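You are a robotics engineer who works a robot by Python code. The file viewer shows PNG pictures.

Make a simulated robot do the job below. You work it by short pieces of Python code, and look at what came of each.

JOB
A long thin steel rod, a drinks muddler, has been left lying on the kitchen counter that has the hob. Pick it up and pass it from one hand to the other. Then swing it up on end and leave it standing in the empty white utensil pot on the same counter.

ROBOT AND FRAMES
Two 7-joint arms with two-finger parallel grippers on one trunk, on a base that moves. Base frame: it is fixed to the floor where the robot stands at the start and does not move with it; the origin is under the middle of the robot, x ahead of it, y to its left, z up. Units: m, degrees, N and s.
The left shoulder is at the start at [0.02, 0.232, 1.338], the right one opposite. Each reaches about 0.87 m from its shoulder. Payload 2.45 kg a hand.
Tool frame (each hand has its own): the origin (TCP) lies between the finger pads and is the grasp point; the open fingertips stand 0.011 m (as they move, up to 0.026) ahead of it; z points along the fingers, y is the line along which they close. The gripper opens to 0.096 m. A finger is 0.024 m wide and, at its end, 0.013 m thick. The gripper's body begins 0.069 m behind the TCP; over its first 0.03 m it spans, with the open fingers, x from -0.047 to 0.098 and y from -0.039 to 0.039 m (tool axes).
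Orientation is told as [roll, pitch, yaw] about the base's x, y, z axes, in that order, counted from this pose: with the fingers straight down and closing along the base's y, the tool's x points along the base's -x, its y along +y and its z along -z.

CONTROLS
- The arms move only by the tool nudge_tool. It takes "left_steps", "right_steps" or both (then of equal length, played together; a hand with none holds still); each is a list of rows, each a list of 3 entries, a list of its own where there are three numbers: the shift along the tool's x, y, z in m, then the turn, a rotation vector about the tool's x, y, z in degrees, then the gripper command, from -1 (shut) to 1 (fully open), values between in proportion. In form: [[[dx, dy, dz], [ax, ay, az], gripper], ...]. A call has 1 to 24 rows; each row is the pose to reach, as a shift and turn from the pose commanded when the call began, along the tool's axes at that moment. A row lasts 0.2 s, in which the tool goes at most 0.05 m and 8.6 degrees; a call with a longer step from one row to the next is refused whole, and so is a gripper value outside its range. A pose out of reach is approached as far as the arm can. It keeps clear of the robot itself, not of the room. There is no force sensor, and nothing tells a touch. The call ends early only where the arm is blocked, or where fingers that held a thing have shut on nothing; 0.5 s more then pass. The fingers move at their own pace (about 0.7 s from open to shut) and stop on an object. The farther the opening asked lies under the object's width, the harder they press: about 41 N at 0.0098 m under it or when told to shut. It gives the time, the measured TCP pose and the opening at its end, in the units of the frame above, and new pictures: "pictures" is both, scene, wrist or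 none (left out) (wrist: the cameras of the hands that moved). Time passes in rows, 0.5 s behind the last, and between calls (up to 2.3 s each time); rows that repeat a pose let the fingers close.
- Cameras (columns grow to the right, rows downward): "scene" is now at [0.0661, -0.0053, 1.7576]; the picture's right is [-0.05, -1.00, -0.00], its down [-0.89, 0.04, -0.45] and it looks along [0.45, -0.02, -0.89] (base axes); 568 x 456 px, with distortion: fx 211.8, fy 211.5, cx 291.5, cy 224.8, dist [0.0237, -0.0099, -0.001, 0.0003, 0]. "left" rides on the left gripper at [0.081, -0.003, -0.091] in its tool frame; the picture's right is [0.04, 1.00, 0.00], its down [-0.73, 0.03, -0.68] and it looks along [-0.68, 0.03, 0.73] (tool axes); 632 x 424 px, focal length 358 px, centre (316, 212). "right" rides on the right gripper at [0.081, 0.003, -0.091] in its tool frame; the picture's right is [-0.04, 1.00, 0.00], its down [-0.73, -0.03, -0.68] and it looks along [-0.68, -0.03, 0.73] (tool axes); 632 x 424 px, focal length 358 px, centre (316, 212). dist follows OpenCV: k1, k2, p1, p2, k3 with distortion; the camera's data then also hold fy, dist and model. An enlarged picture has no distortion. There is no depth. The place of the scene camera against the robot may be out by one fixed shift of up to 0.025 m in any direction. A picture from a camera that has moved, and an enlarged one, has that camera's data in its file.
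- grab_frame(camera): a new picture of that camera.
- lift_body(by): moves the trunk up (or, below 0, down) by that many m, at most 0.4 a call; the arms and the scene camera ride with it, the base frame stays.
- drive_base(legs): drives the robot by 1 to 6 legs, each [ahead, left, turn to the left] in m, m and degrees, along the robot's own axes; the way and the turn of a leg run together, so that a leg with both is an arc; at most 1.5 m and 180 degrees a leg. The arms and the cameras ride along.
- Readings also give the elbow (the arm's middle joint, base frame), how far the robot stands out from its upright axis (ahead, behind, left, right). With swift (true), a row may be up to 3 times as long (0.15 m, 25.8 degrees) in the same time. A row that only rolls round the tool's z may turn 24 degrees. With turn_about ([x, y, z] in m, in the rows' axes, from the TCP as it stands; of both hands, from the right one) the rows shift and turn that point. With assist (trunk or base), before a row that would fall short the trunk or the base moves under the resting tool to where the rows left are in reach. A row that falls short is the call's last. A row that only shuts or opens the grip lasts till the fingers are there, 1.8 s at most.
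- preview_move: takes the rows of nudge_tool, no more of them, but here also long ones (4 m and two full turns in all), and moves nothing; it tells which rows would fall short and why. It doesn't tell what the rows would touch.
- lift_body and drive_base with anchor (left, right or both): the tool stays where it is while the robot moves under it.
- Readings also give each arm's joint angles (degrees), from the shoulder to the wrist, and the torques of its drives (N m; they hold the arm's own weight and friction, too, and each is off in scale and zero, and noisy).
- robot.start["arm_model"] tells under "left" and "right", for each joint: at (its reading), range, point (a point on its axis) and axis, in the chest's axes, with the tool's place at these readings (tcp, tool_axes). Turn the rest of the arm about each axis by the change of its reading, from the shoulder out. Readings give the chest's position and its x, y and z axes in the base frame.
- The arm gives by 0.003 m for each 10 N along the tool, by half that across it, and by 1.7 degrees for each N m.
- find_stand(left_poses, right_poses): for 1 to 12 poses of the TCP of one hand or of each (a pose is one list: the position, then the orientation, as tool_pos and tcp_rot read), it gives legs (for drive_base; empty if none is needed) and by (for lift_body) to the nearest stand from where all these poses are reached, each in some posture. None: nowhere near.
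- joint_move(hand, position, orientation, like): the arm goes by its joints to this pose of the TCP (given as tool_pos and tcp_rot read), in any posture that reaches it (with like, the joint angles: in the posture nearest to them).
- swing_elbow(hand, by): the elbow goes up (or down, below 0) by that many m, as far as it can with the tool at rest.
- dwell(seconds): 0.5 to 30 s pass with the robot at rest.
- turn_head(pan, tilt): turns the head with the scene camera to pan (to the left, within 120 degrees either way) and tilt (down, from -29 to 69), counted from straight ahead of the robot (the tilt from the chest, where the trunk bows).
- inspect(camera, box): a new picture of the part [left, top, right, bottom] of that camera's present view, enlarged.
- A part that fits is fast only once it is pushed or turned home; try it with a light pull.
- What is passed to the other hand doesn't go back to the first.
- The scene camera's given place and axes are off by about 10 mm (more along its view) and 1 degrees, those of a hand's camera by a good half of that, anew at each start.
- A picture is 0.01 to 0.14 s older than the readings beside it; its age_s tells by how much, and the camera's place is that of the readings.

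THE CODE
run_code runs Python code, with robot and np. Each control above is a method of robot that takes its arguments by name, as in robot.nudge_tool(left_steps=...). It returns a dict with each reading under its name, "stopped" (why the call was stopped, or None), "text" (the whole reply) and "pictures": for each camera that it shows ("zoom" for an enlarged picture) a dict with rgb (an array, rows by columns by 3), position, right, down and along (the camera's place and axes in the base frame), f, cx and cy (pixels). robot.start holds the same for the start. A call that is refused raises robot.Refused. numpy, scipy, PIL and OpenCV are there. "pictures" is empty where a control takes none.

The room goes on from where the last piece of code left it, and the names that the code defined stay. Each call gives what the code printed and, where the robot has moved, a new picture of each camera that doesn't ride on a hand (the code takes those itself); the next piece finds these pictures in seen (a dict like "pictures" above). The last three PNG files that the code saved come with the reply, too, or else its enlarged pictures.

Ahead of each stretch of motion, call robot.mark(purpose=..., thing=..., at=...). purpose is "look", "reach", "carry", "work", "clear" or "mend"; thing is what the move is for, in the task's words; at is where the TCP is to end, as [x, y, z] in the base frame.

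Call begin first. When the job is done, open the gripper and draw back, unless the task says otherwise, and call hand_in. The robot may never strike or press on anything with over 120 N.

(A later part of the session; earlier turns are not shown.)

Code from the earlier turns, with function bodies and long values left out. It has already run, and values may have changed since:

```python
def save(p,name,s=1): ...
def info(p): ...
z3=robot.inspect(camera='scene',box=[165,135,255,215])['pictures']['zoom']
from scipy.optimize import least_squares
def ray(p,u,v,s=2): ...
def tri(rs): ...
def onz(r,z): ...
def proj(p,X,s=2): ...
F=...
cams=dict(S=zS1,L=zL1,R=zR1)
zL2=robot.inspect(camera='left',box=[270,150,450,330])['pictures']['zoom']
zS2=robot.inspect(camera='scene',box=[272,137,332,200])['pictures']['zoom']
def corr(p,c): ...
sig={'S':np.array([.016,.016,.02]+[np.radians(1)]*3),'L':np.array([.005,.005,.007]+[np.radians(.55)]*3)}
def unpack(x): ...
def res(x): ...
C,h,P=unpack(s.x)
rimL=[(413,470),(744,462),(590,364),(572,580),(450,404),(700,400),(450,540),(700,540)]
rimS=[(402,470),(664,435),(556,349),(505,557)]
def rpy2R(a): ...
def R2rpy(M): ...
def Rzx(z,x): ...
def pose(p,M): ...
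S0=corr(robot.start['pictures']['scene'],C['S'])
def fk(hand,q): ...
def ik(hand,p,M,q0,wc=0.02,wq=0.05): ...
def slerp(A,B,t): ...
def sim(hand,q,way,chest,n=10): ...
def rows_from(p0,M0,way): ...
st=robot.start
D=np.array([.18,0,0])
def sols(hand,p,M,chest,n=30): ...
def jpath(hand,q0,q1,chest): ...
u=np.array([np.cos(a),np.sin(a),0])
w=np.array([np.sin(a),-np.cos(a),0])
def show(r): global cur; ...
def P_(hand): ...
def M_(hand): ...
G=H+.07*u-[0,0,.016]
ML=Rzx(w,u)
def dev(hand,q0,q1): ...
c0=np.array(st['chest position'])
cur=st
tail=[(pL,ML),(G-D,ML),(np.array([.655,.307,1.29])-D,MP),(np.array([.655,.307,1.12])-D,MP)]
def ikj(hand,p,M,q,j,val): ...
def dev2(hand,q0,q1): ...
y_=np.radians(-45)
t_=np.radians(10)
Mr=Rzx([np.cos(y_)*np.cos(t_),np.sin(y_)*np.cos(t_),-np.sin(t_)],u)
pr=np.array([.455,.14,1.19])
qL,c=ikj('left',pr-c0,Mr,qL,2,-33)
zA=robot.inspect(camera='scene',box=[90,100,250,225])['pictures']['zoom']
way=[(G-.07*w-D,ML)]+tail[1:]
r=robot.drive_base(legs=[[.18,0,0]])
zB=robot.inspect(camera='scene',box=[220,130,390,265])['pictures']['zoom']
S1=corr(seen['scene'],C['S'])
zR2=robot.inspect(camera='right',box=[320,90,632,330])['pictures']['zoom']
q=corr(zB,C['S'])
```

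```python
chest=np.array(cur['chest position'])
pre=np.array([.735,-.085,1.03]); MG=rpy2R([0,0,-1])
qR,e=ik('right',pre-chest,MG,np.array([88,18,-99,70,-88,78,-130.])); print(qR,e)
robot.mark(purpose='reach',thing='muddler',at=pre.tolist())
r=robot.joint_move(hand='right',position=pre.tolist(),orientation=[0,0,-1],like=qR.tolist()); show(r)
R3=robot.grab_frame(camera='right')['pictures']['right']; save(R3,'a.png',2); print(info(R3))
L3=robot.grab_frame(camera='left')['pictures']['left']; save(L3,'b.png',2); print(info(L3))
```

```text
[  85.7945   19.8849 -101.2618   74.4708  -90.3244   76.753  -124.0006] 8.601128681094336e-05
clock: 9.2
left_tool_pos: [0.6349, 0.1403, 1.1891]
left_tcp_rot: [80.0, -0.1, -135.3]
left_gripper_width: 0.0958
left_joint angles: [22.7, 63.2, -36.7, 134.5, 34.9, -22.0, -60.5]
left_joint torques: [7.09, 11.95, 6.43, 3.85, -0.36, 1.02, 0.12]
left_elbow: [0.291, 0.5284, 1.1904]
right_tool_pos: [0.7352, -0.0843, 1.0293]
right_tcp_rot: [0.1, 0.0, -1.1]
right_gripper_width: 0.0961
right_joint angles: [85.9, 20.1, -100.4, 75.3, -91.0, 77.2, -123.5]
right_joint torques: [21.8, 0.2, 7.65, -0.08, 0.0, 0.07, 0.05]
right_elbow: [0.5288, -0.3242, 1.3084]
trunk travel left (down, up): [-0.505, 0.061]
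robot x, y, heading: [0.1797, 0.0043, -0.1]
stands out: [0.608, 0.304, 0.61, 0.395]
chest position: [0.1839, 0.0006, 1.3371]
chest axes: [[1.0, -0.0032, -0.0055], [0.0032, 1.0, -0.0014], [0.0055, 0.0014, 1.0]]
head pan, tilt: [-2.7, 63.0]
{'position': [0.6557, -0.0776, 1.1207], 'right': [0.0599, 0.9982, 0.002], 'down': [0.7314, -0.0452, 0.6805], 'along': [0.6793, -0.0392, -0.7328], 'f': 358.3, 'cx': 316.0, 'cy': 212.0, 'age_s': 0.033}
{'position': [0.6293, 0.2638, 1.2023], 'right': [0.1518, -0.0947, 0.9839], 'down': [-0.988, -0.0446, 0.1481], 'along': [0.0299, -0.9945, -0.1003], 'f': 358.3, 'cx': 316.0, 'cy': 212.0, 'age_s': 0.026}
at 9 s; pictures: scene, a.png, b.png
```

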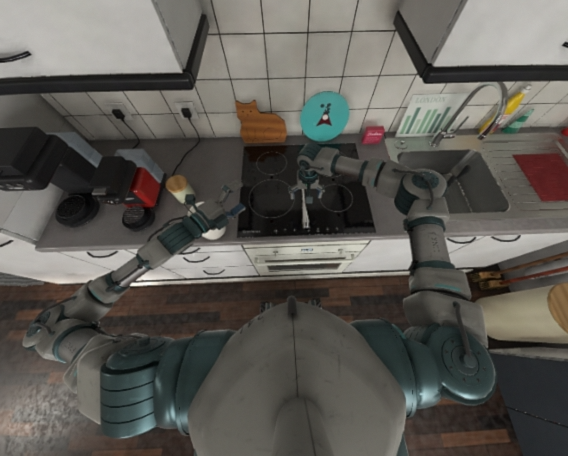

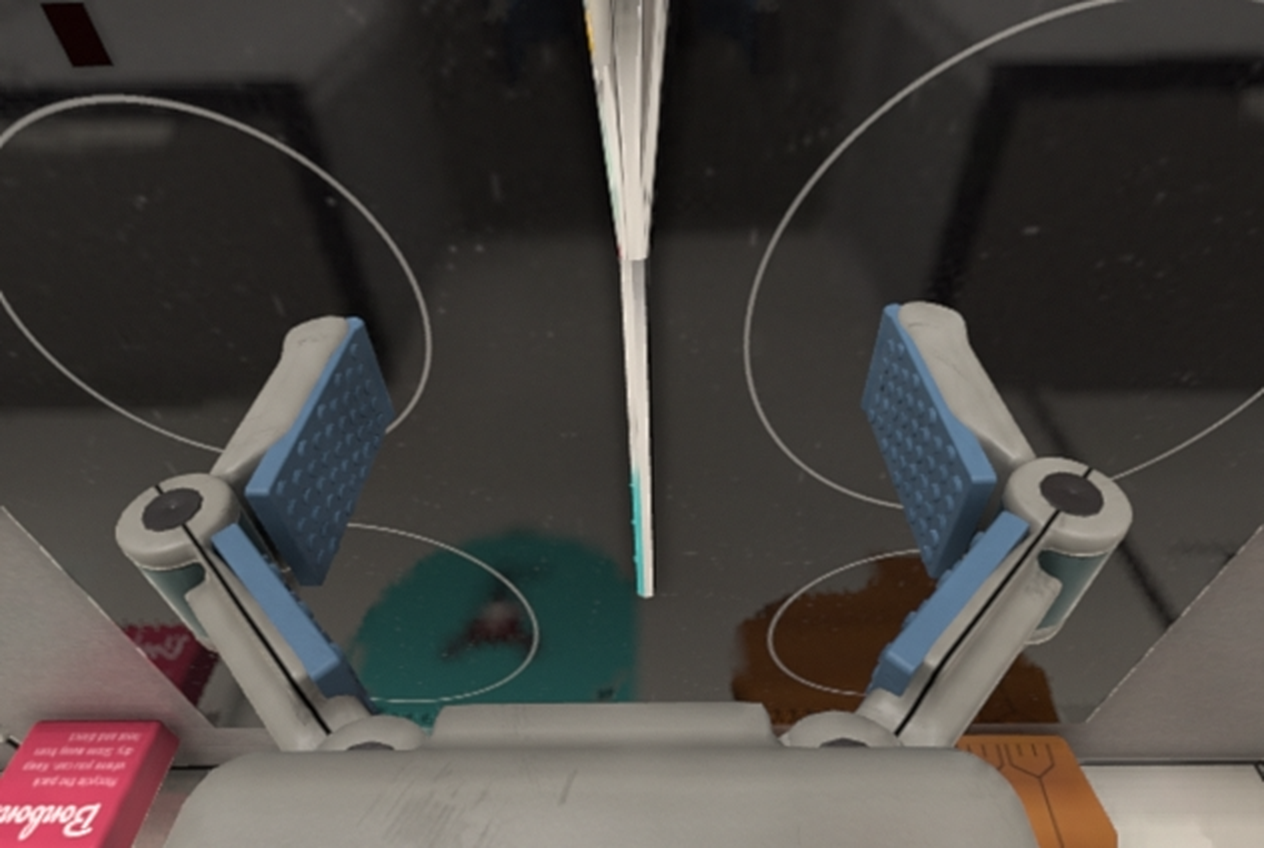

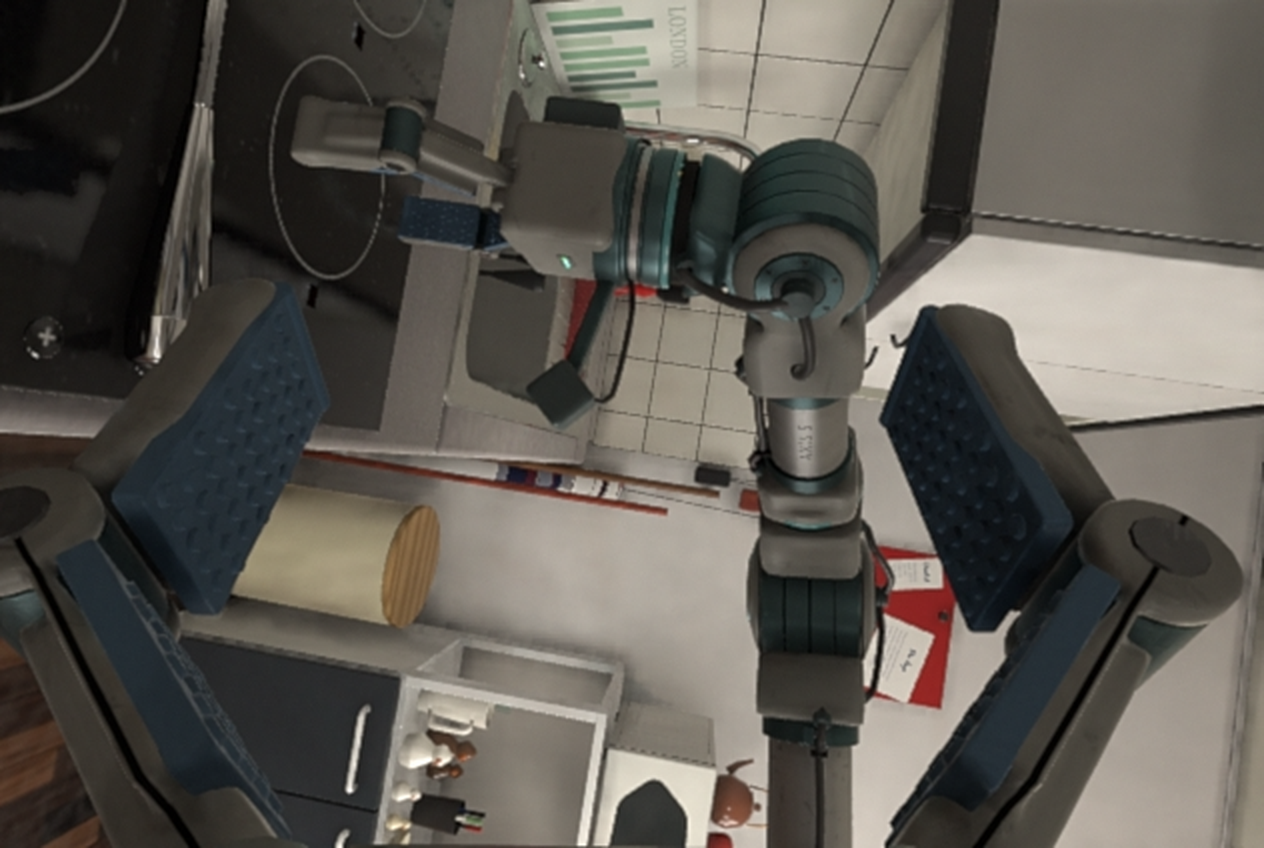

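```python
tq0=np.array(cur['right_joint torques'])
zR3=robot.inspect(camera='right',box=[150,90,480,310])['pictures']['zoom']; save(zR3,'a.png',2)
zL3=robot.inspect(camera='left',box=[0,0,315,212])['pictures']['zoom']; save(zL3,'b.png',2)
zL4=robot.inspect(camera='left',box=[130,90,490,330])['pictures']['zoom']; save(zL4,'c.png',2)
st3=cur
```

```text
at 9 s; pictures: a.png, b.png, c.png
```

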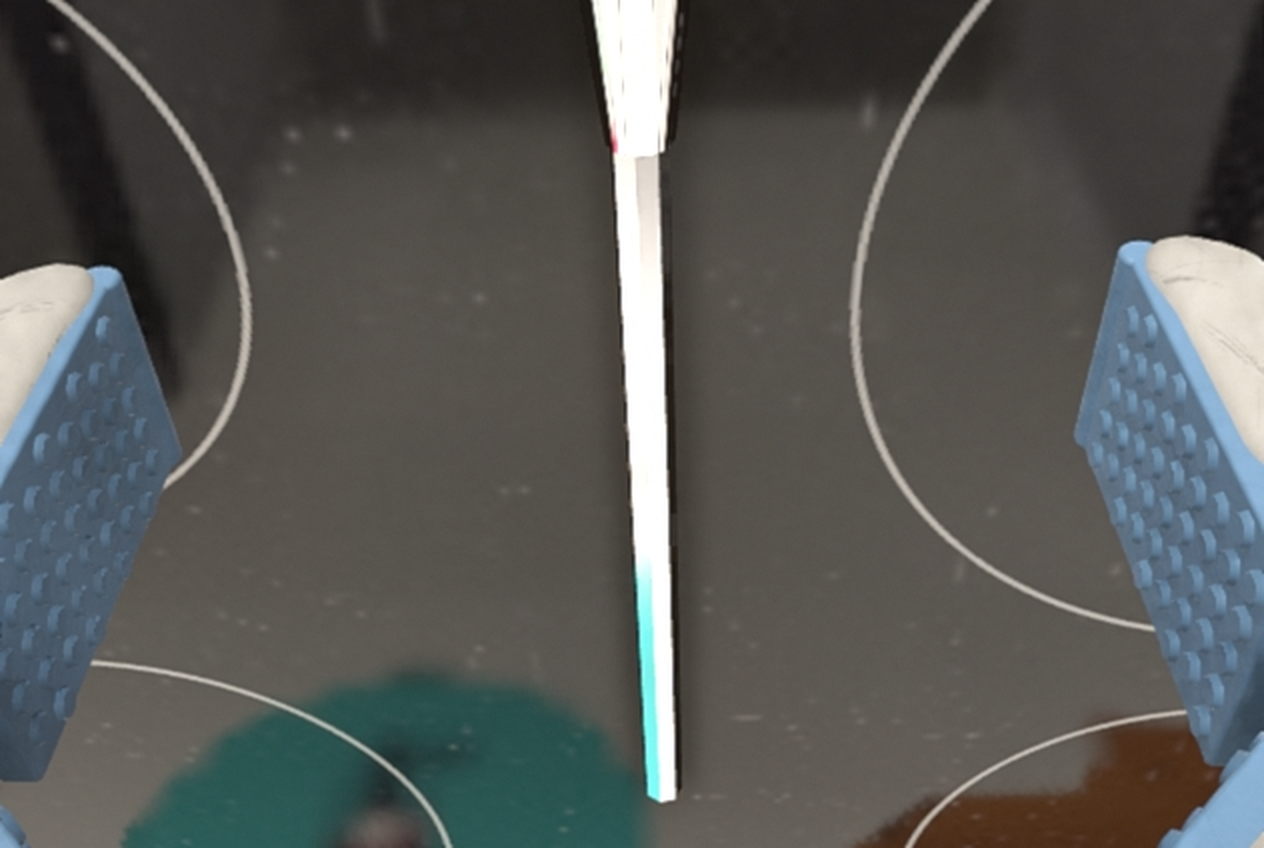

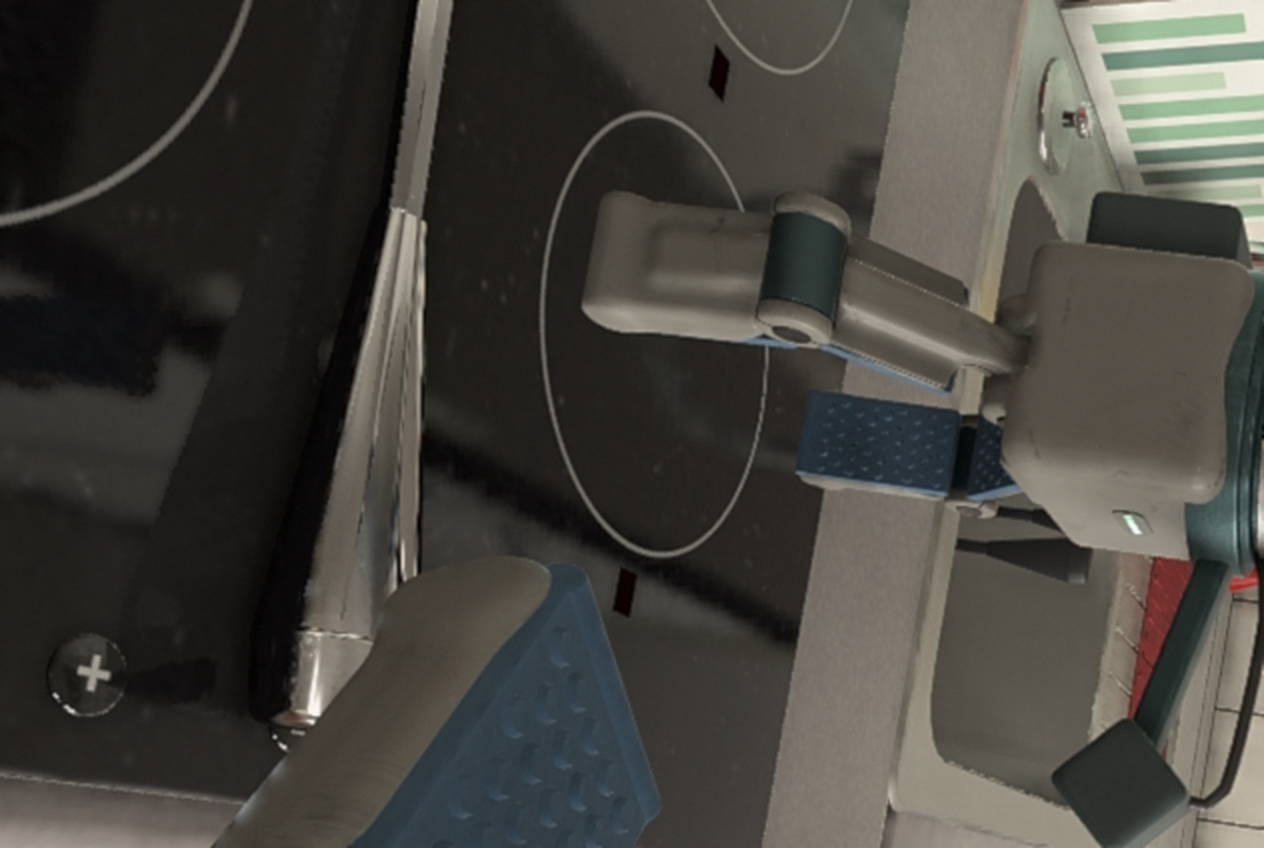

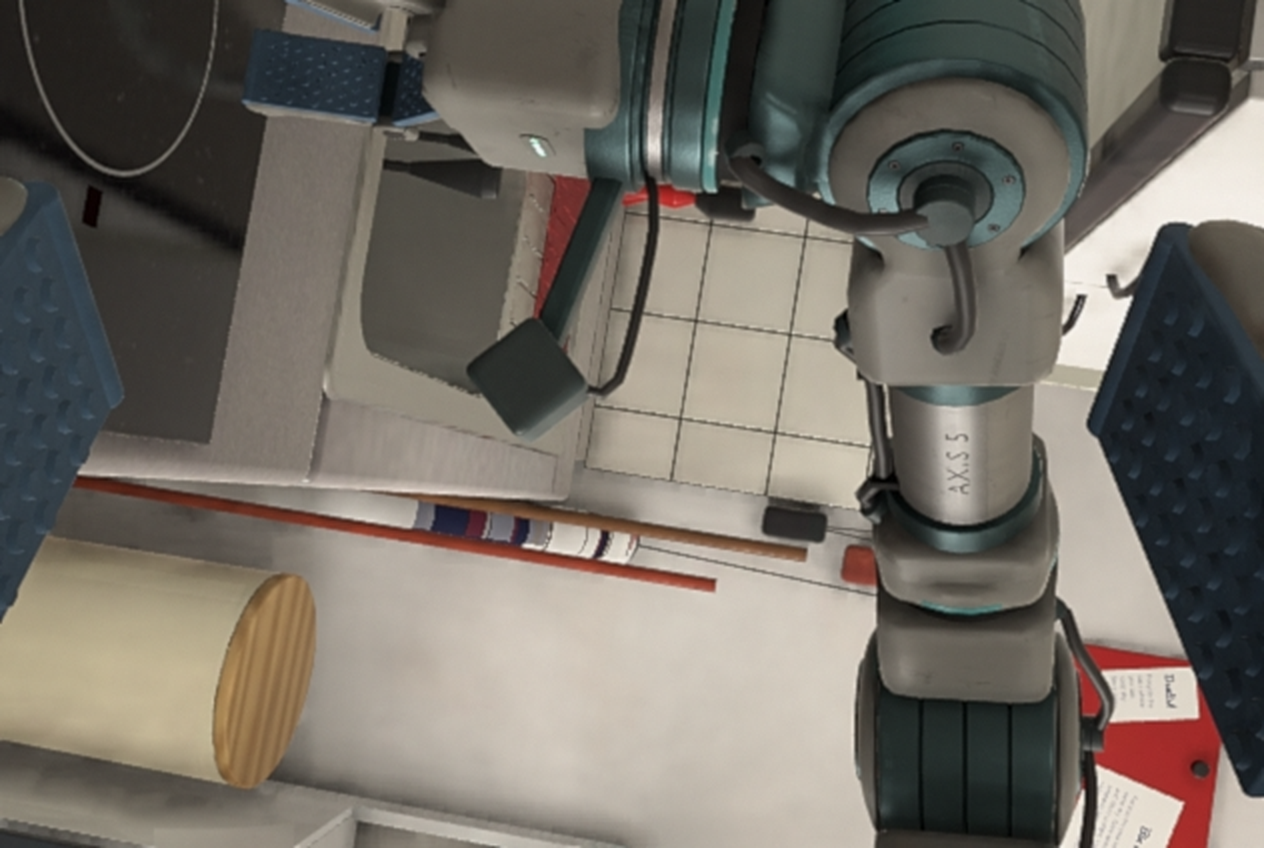

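```python
obs=[]  # (shot, cam, pic, name, uv)
for n in F:
    for c,uv in F[n].items(): obs.append((c+'0',c,cams[c],n,uv))
for n,uv in dict(tip=(540,258),neck=(558,480),sqFL=(342,610),sqFR=(792,567),sqBL=(343,317),sqBR=(754,331),O=(369,674),k4=(778,659),k3=(715,662),k2=(652,664),cFL=(108,719),cFR=(1040,684),cBL=(158,109),cBR=(902,88)).items(): obs.append(('S1','S',zB,n,uv))
obs.append(('S1','S',zB,'k+',(495,669)))
for n,uv in dict(sqFL=(1183,214),sqFR=(513,253),sqBR=(450,537),O=(1203,121),k4=(585,125),k3=(680,124),k2=(775,123),cFR=(198,72),cBL=(1044,766),cBR=(185,766)).items(): obs.append(('R1','R',zR2,n,uv))
obs.append(('R1','R',zR2,'k+',(1013,123)))
for n,uv in dict(sqFR=(78,35),cBL=(1085,722),cBR=(214,727)).items(): obs.append(('R3','R',R3,n,uv))
for n,uv in dict(neck=(638,150),tip=(662,797)).items(): obs.append(('R3','R',zR3,n,uv))
for n,uv in {'sqFR':(625,592),'sqBR':(719,73),'k+':(94,673),'neck':(407,215)}.items(): obs.append(('L3','L',zL3,n,uv))
obs.append(('L3','L',zL4,'cFR',(210,442)))
fing=[('R3','R',zR3,'right',(1,-1),(121,272)),('R3','R',zR3,'right',(-1,-1),(183,458)),('R3','R',zR3,'right',(1,1),(1119,246)),('R3','R',zR3,'right',(-1,1),(1074,436)),
('L3','L',zL4,'left',(1,-1),(54,186)),('L3','L',zL4,'left',(-1,-1),(124,398)),('L3','L',zL4,'left',(1,1),(1160,227)),('L3','L',zL4,'left',(-1,1),(1087,425)),
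('L3','L',zL3,'right',(1,-1),(797,471)),('L3','L',zL3,'right',(-1,-1),(808,391))]
nm=sorted({o[3] for o in obs}); shots=sorted({o[0] for o in obs})
def unpack2(x):
    C={c:x[6*i:6*i+6] for i,c in enumerate('SLR')}; h,zt,zn,zk,fw,fz,fy=x[18:25]
    P={n:np.array([x[25+2*i],x[26+2*i],h+(zt if n=='tip' else zn if n=='neck' else zk if n[0] in 'kO' else 0)]) for i,n in enumerate(nm)}
    k=25+2*len(nm); E={s:x[k+6*i:k+6*i+6] for i,s in enumerate(shots)}
    return C,h,P,E,(fw,fz,fy)
se=np.array([.001]*3+[np.radians(.1)]*3)
def res2(x):
    C,h,P,E,(fw,fz,fy)=unpack2(x); r=[C[c]/sig[c] for c in 'SLR']+[E[s]/se for s in shots]+[[(fw-.0115)/.001,(fz-.011)/.0005,(fy-.048)/.0007]]
    for s,c,p,n,uv in obs: r.append((proj(corr(p,C[c]+E[s]),P[n])-uv)/(3 if n=='neck' else 1.5))
    for s,c,p,hd,(sx,sy),uv in fing:
        X=np.array(st3[hd+'_tool_pos'])+rpy2R(st3[hd+'_tcp_rot'])@[sx*fw,sy*fy,fz]
        r.append((proj(corr(p,C[c]+E[s]),X)-uv)/3)
    return np.concatenate(r)
P['neck']=np.array([.755,-.084,.93])
x0=np.r_[C['S'],C['L'],C['R'],h,.005,.01,.001,.0115,.011,.048,np.concatenate([P[n][:2] for n in nm]),np.zeros(6*len(shots))]
s=least_squares(res2,x0,x_scale='jac'); C,h,P,E,ff=unpack2(s.x)
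cov=np.linalg.inv(s.jac.T@s.jac); print('h',h,np.sqrt(cov[18,18]),s.x[19:25],np.abs(s.fun).max(),2*s.cost,len(s.fun)-len(x0))
for c in C: print(c,C[c][:3],np.degrees(C[c][3:]))
for n in P: print(n,P[n])
for k in E: print(k,E[k][:3],np.degrees(E[k][3:]))
q=corr(zR3,C['R']+E['R3'])
for n,uv,z in [('tipL',(648,795),.004),('tipR',(677,795),.004),('nL',(614,165),.01),('nR',(664,165),.01)]: print(n,onz(ray(q,*uv),h+z))
q=corr(zS2,C['S']+E['S0'])
for n,uv,z in [('shL',(527,722),.014),('shR',(612,722),.014),('endL',(529,790),.015),('endR',(617,790),.015)]: print(n,onz(ray(q,*uv),h+z))
for z in np.arange(1.04,1.08,.005):
    out=[]
    for p,c,pts in [(zL2,'L',rimL),(z3,'S',rimS)]:
        X=np.array([onz(ray(corr(p,C[c]+E[c+'0']),*uv),z)[:2] for uv in pts])
        f=least_squares(lambda a:np.linalg.norm(X-a[:2],axis=1)-a[2],np.r_[X.mean(0),.04]); out.append(f.x)
    print(round(z,3),*out)
```

```text
h 0.9144822621611058 0.0009254613400944073 [0.0071 0.0154 0.0018 0.0121 0.0104 0.0485] 1.8588339308766078 56.4976808501271 124
S [-0.007  -0.0022  0.0237] [-0.8553  0.4182  0.774 ]
L [0.0033 0.0006 0.013 ] [-0.4256 -0.1298 -0.0808]
R [-0.0001  0.0006 -0.0114] [-0.1839 -0.1571 -0.6091]
O [0.636  0.0457 0.9163]
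cBL [1.1328 0.1963 0.9145]
cBR [ 1.1186 -0.3911  0.9145]
cFL [0.6154 0.2101 0.9145]
cFR [ 0.6013 -0.3774  0.9145]
k+ [ 0.6343 -0.0343  0.9163]
k2 [ 0.6312 -0.1339  0.9163]
k3 [ 0.6302 -0.174   0.9163]
k4 [ 0.6293 -0.2141  0.9163]
neck [ 0.7625 -0.0845  0.9298]
sqBL [0.9214 0.0558 0.9145]
sqBR [ 0.8886 -0.2384  0.9145]
sqFL [0.6837 0.062  0.9145]
sqFR [ 0.6956 -0.2336  0.9145]
tip [ 0.9614 -0.0888  0.9215]
L0 [-0.0003 -0.0002  0.0002] [ 0.0429 -0.0173  0.0541]
L3 [0.0004 0.0003 0.    ] [-0.0569  0.013  -0.0568]
R0 [-0.0001  0.001   0.0005] [-0.0662 -0.0238  0.0023]
R1 [-0.0001 -0.0006  0.0001] [ 0.0559  0.0211 -0.0242]
R3 [ 0.0002 -0.0003 -0.0008] [ 0.0042 -0.0025  0.0017]
S0 [-0.0001  0.     -0.0002] [-0.0148  0.0046  0.0379]
S1 [ 0.0001 -0.      0.0002] [ 0.0063 -0.0004 -0.0302]
tipL [ 0.9649 -0.0926  0.9185]
tipR [ 0.9652 -0.0847  0.9185]
nL [ 0.7682 -0.0888  0.9245]
nR [ 0.7686 -0.0804  0.9245]
shL [ 0.6641 -0.0706  0.9285]
shR [ 0.6624 -0.0979  0.9285]
endL [ 0.6371 -0.0691  0.9295]
endR [ 0.6353 -0.097   0.9295]
1.04 [0.6701 0.3109 0.0469] [0.669  0.3128 0.0473]
1.045 [0.6643 0.31   0.0461] [0.6648 0.3106 0.0469]
1.05 [0.6585 0.3091 0.0454] [0.6606 0.3083 0.0466]
1.055 [0.6527 0.3082 0.0446] [0.6563 0.3061 0.0463]
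1.06 [0.6469 0.3072 0.0439] [0.6521 0.3039 0.0459]
1.065 [0.6411 0.3063 0.0432] [0.6479 0.3016 0.0456]
1.07 [0.6353 0.3054 0.0424] [0.6436 0.2994 0.0452]
1.075 [0.6295 0.3045 0.0417] [0.6394 0.2972 0.0449]
1.08 [0.6237 0.3036 0.0409] [0.6352 0.2949 0.0446]
at 9 s; pictures: none, as the robot has not moved
```

```python
cmd={hd:(P_(hd),M_(hd)) for hd in ('left','right')}
def ease(n):
    t=np.arange(1,n+1)/n; return t*t*(3-2*t)
def line(p0,M0,p1,M1,n,g0,g1):
    return [(p0+(np.array(p1)-p0)*t,slerp(M0,M1,t),g0+(g1-g0)*t) for t in ease(n)]
def go(pictures='none',**ways):
    kw={hd+'_steps':rows_from(P_(hd),M_(hd),wy) for hd,wy in ways.items()}
    r=robot.nudge_tool(pictures=pictures,**kw); show(r); print('stopped',r['stopped']); return r
gp=np.array([.723,-.084,.9435]); MG=rpy2R([0,0,-1])
robot.mark(purpose='reach',thing='muddler',at=gp.tolist())
r=go(right=line(P_('right'),M_('right'),gp,MG,6,1,-.1))
R4=robot.grab_frame(camera='right')['pictures']['right']; save(R4,'a.png',2)
zL5=robot.inspect(camera='left',box=[0,0,315,212])['pictures']['zoom']; save(zL5,'b.png',2)
```

```text
clock: 10.9
left_tool_pos: [0.6349, 0.1404, 1.1891]
left_tcp_rot: [80.0, -0.1, -135.3]
left_gripper_width: 0.0958
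left_joint angles: [22.7, 63.2, -36.7, 134.5, 34.9, -22.0, -60.5]
left_joint torques: [7.31, 10.62, 6.29, 3.6, -0.42, 0.98, 0.08]
left_elbow: [0.291, 0.5284, 1.1904]
right_tool_pos: [0.7221, -0.0847, 0.9436]
right_tcp_rot: [-0.4, -0.1, -1.2]
right_gripper_width: 0.0432
right_joint angles: [78.4, 18.3, -103.5, 71.8, -96.0, 70.4, -123.2]
right_joint torques: [20.83, -0.65, 6.95, 0.13, -0.1, -0.03, -0.02]
right_elbow: [0.5238, -0.3132, 1.2638]
right joints allow a turn about the tool's z of: [300.0, -40.0]
trunk travel left (down, up): [-0.505, 0.061]
robot x, y, heading: [0.1797, 0.0043, -0.1]
stands out: [0.595, 0.304, 0.61, 0.387]
chest position: [0.1838, 0.0007, 1.3371]
chest axes: [[1.0, -0.0032, -0.0055], [0.0032, 1.0, -0.0015], [0.0055, 0.0015, 1.0]]
head pan, tilt: [-2.7, 63.0]
stopped None
at 11 s; pictures: scene, a.png, b.png
```

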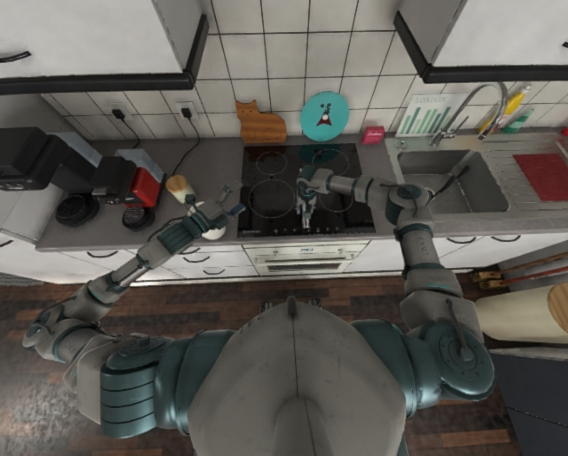

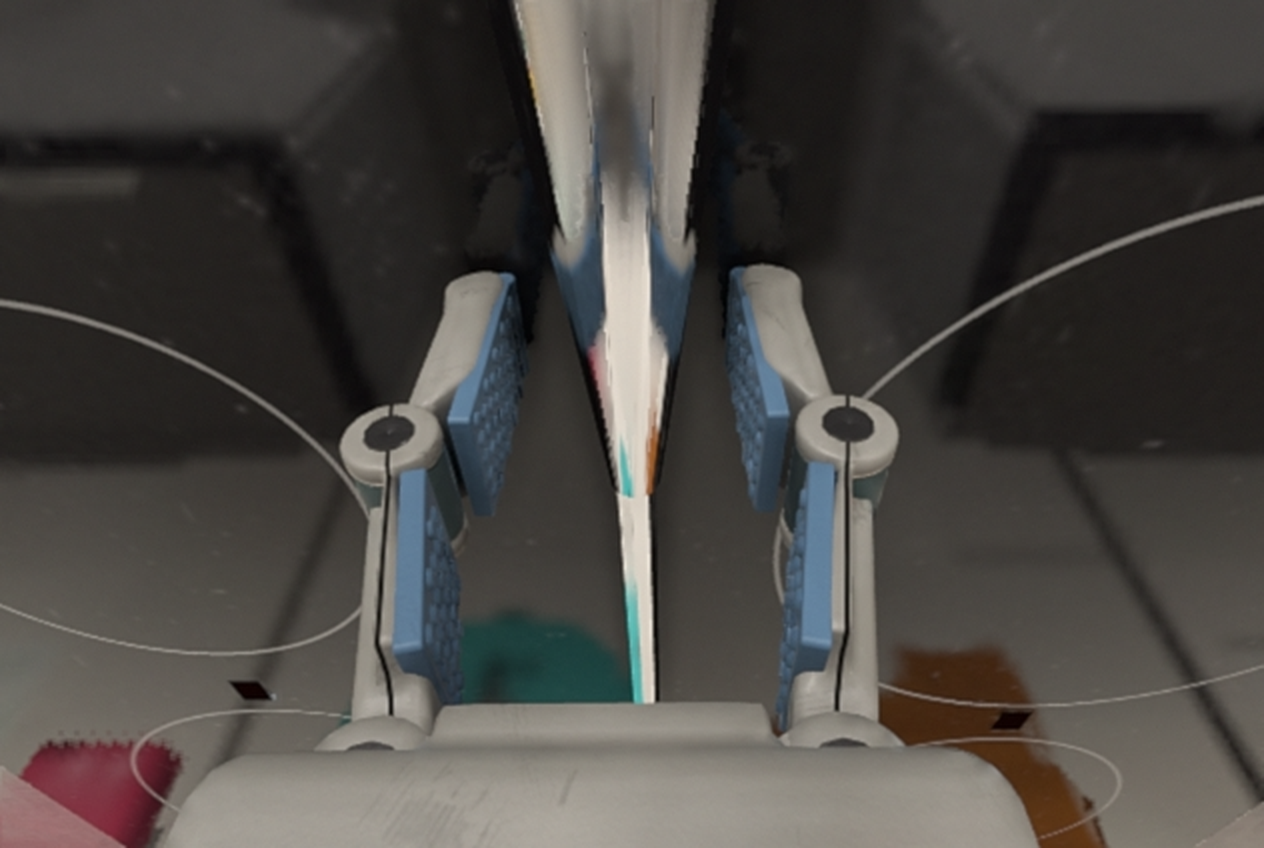

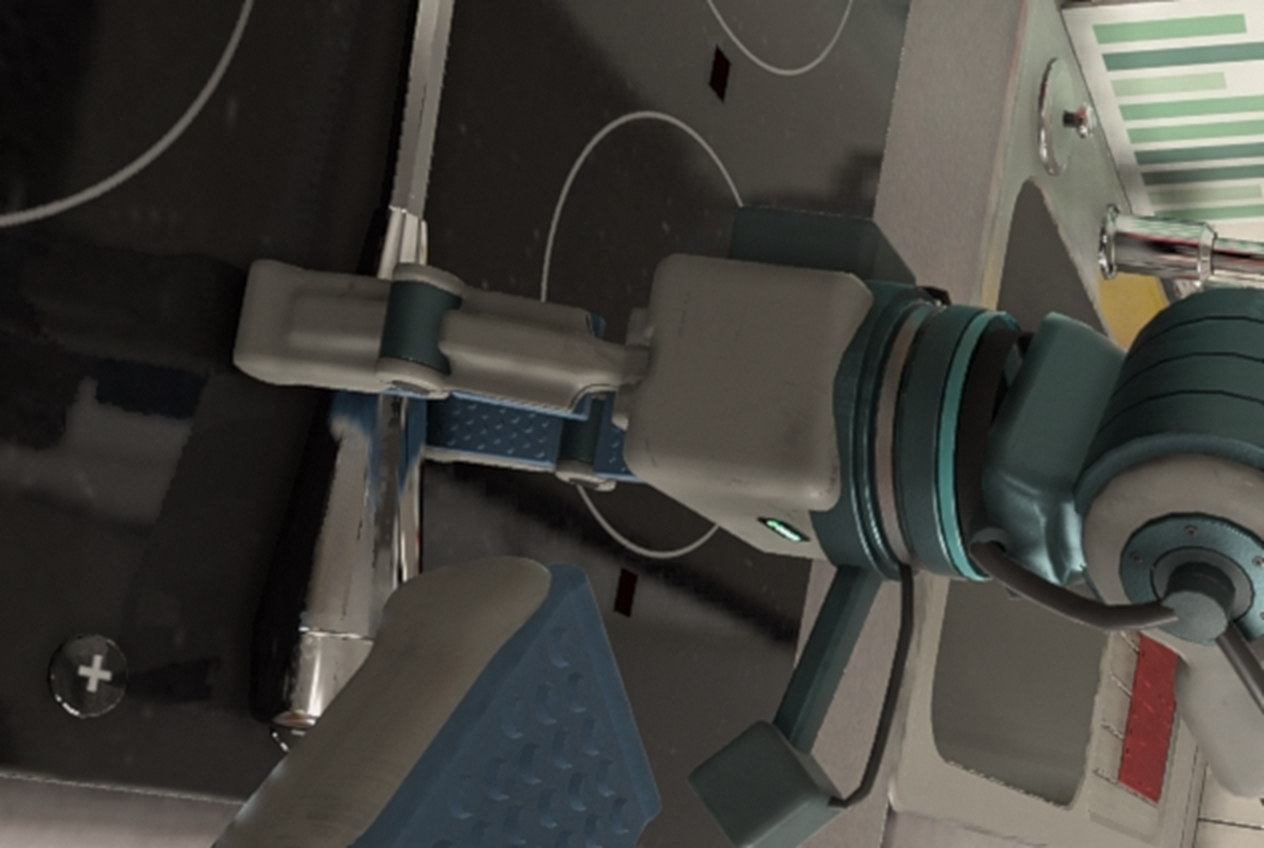

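```python
robot.mark(purpose='reach',thing='muddler',at=gp.tolist())
r=robot.nudge_tool(right_steps=[[[0,0,0],[0,0,0],-1]]); cur=r; print(r['right_gripper_width'],r['right_tool_pos'],r['right_joint torques'],r['stopped'])
if .010<r['right_gripper_width']<.026:
    robot.mark(purpose='carry',thing='muddler',at=(gp+[0,0,.035]).tolist())
    r=robot.nudge_tool(right_steps=[[[0,0,-z],[0,0,0],-1] for z in (.006,.019,.035)]); show(r)
R5=robot.grab_frame(camera='right')['pictures']['right']; save(R5,'a.png',2)
zL6=robot.inspect(camera='left',box=[0,0,315,212])['pictures']['zoom']; save(zL6,'b.png',2)
```

```text
0.0223 [0.7225, -0.0839, 0.9441] [20.43, -0.83, 6.66, -0.05, 0.03, 0.02, -0.02] None
clock: 13.2
left_tool_pos: [0.6351, 0.1404, 1.1889]
left_tcp_rot: [80.0, -0.1, -135.3]
left_gripper_width: 0.0958
left_joint angles: [22.7, 63.2, -36.7, 134.5, 34.9, -22.0, -60.5]
left_joint torques: [7.36, 11.03, 6.32, 3.77, -0.41, 0.96, 0.1]
left_elbow: [0.291, 0.5284, 1.1904]
right_tool_pos: [0.7243, -0.0842, 0.9789]
right_tcp_rot: [-0.2, 0.1, -1.1]
right_gripper_width: 0.0223
right_joint angles: [81.3, 19.5, -102.2, 74.7, -94.4, 73.3, -122.4]
right_joint torques: [22.0, -0.47, 7.37, 0.07, 0.03, 0.15, 0.01]
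right_elbow: [0.5268, -0.3193, 1.2796]
right joints allow a turn about the tool's z of: [300.0, -40.0]
trunk travel left (down, up): [-0.505, 0.061]
robot x, y, heading: [0.1797, 0.0043, -0.1]
stands out: [0.597, 0.304, 0.61, 0.393]
chest position: [0.184, 0.0006, 1.337]
chest axes: [[1.0, -0.0032, -0.0057], [0.0032, 1.0, -0.0014], [0.0057, 0.0014, 1.0]]
head pan, tilt: [-2.7, 63.0]
at 13 s; pictures: scene, a.png, b.png
```

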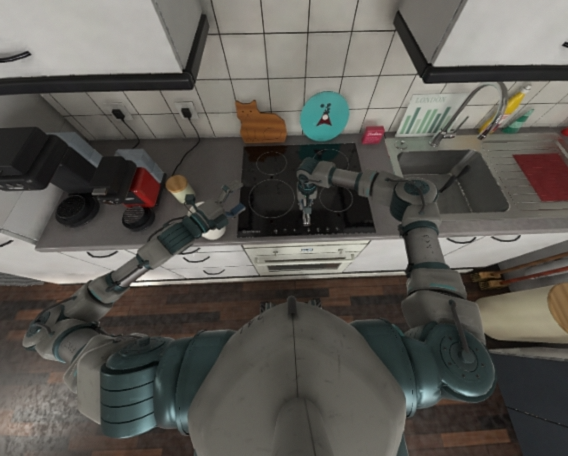

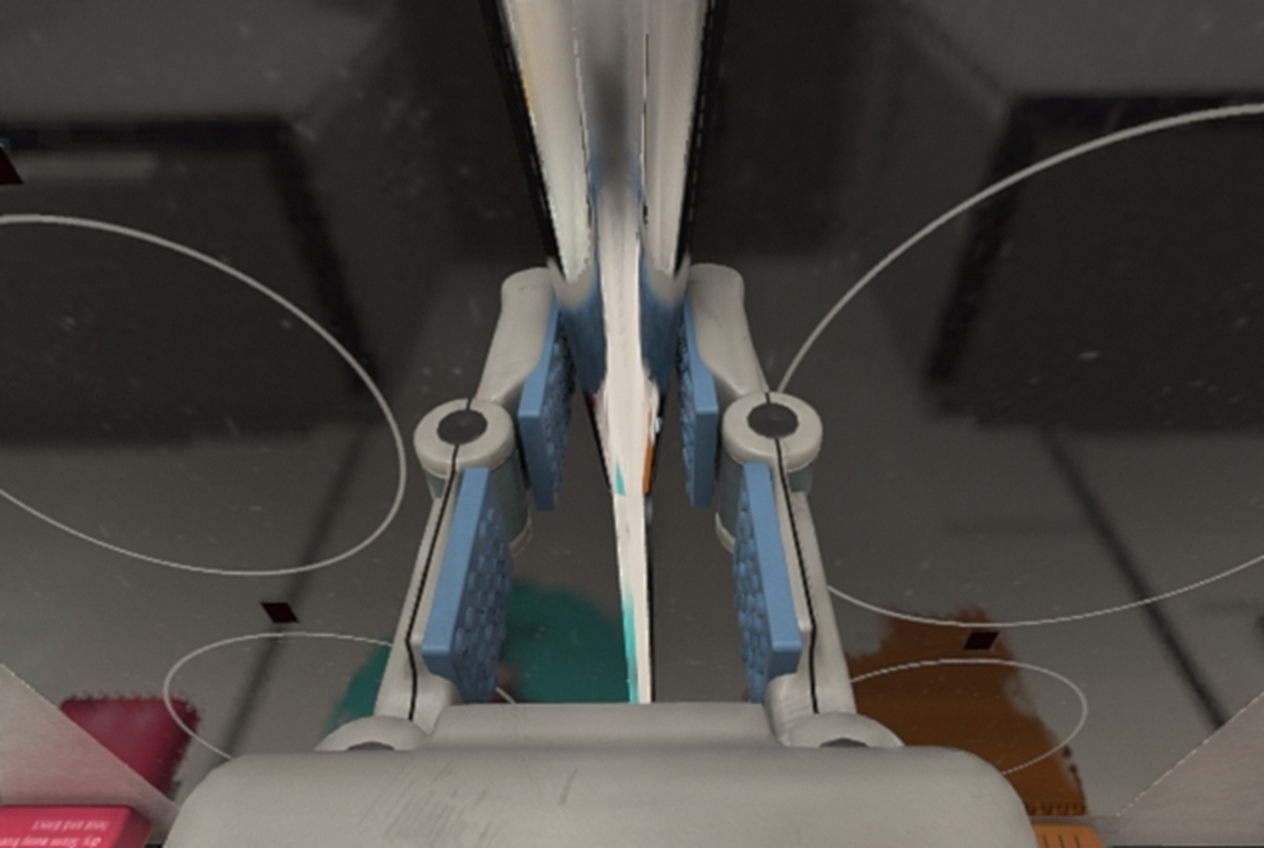

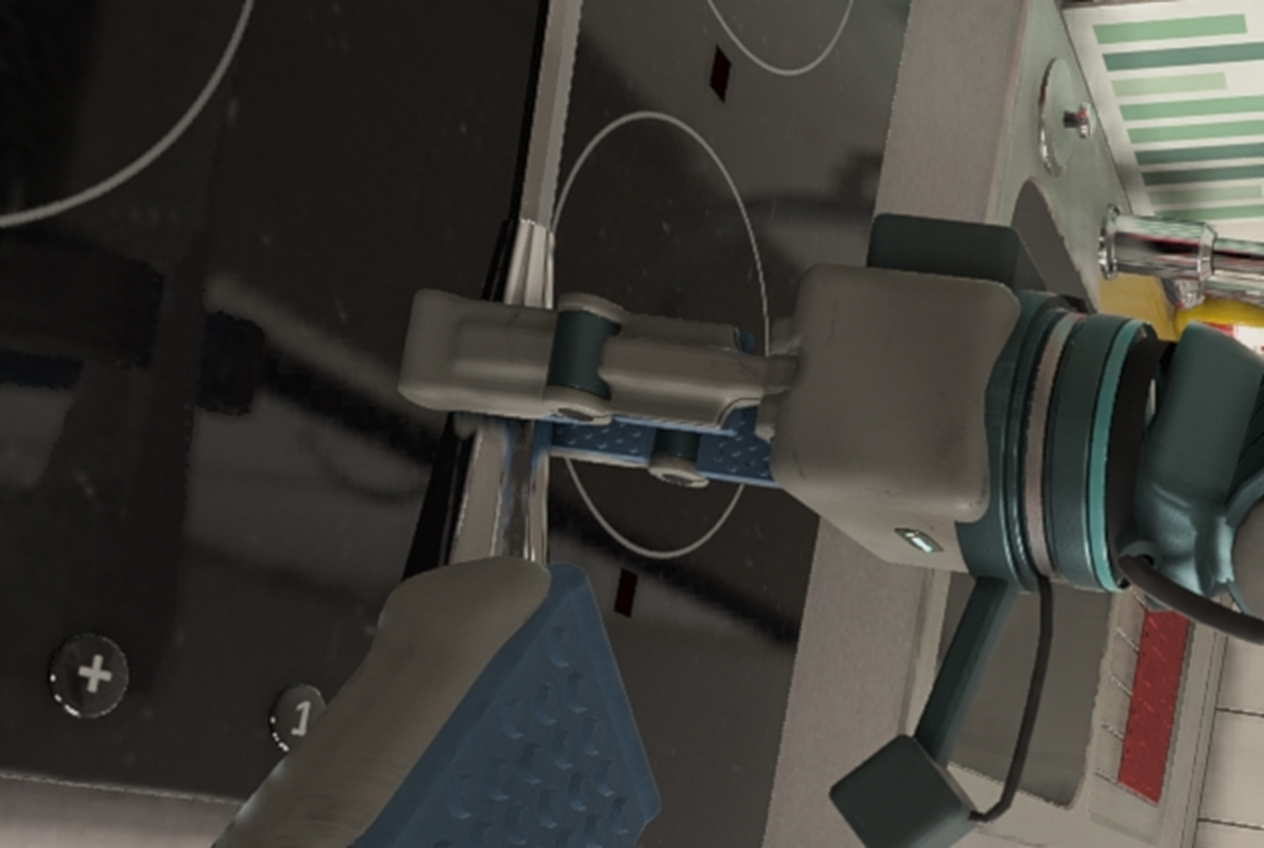

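```python
H=np.array([.675,-.04,1.18]); MH=rpy2R([0,0,45])
wy=line(P_('right'),M_('right'),H,MH,10,-1,-1)
pv=robot.preview_move(right_steps=rows_from(P_('right'),M_('right'),wy))['text']; print(pv)
if 'every row' in pv:
    robot.mark(purpose='carry',thing='muddler',at=H.tolist())
    r=go(right=wy)
    R6=robot.grab_frame(camera='right')['pictures']['right']; save(R6,'a.png',2)
    L6=robot.grab_frame(camera='left')['pictures']['left']; save(L6,'b.png',2)
    zS6=robot.inspect(camera='scene',box=[190,115,370,260])['pictures']['zoom']; save(zS6,'c.png',2)
```

```text
every row is in reach
clock: 15.6
left_tool_pos: [0.6349, 0.1404, 1.189]
left_tcp_rot: [80.0, -0.1, -135.3]
left_gripper_width: 0.0958
left_joint angles: [22.6, 63.1, -36.7, 134.4, 34.8, -21.9, -60.6]
left_joint torques: [7.18, 10.41, 6.38, 3.9, -0.39, 0.93, 0.07]
left_elbow: [0.2868, 0.5302, 1.1855]
right_tool_pos: [0.6723, -0.0414, 1.1794]
right_tcp_rot: [0.1, 0.1, 45.3]
right_gripper_width: 0.0223
right_joint angles: [98.6, 20.9, -93.3, 90.3, -82.2, 89.7, -156.3]
right_joint torques: [20.78, -0.09, 8.65, -1.28, 0.15, 0.14, 0.07]
right_elbow: [0.5257, -0.3279, 1.3872]
right joints allow a turn about the tool's z of: [350.0, -10.0]
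trunk travel left (down, up): [-0.505, 0.061]
robot x, y, heading: [0.1797, 0.0043, -0.1]
stands out: [0.543, 0.304, 0.61, 0.389]
chest position: [0.1842, 0.0015, 1.339]
chest axes: [[1.0, -0.0032, -0.0054], [0.0032, 1.0, -0.0015], [0.0054, 0.0015, 1.0]]
head pan, tilt: [-2.7, 63.0]
stopped None
at 16 s; pictures: scene, a.png, b.png, c.png
```

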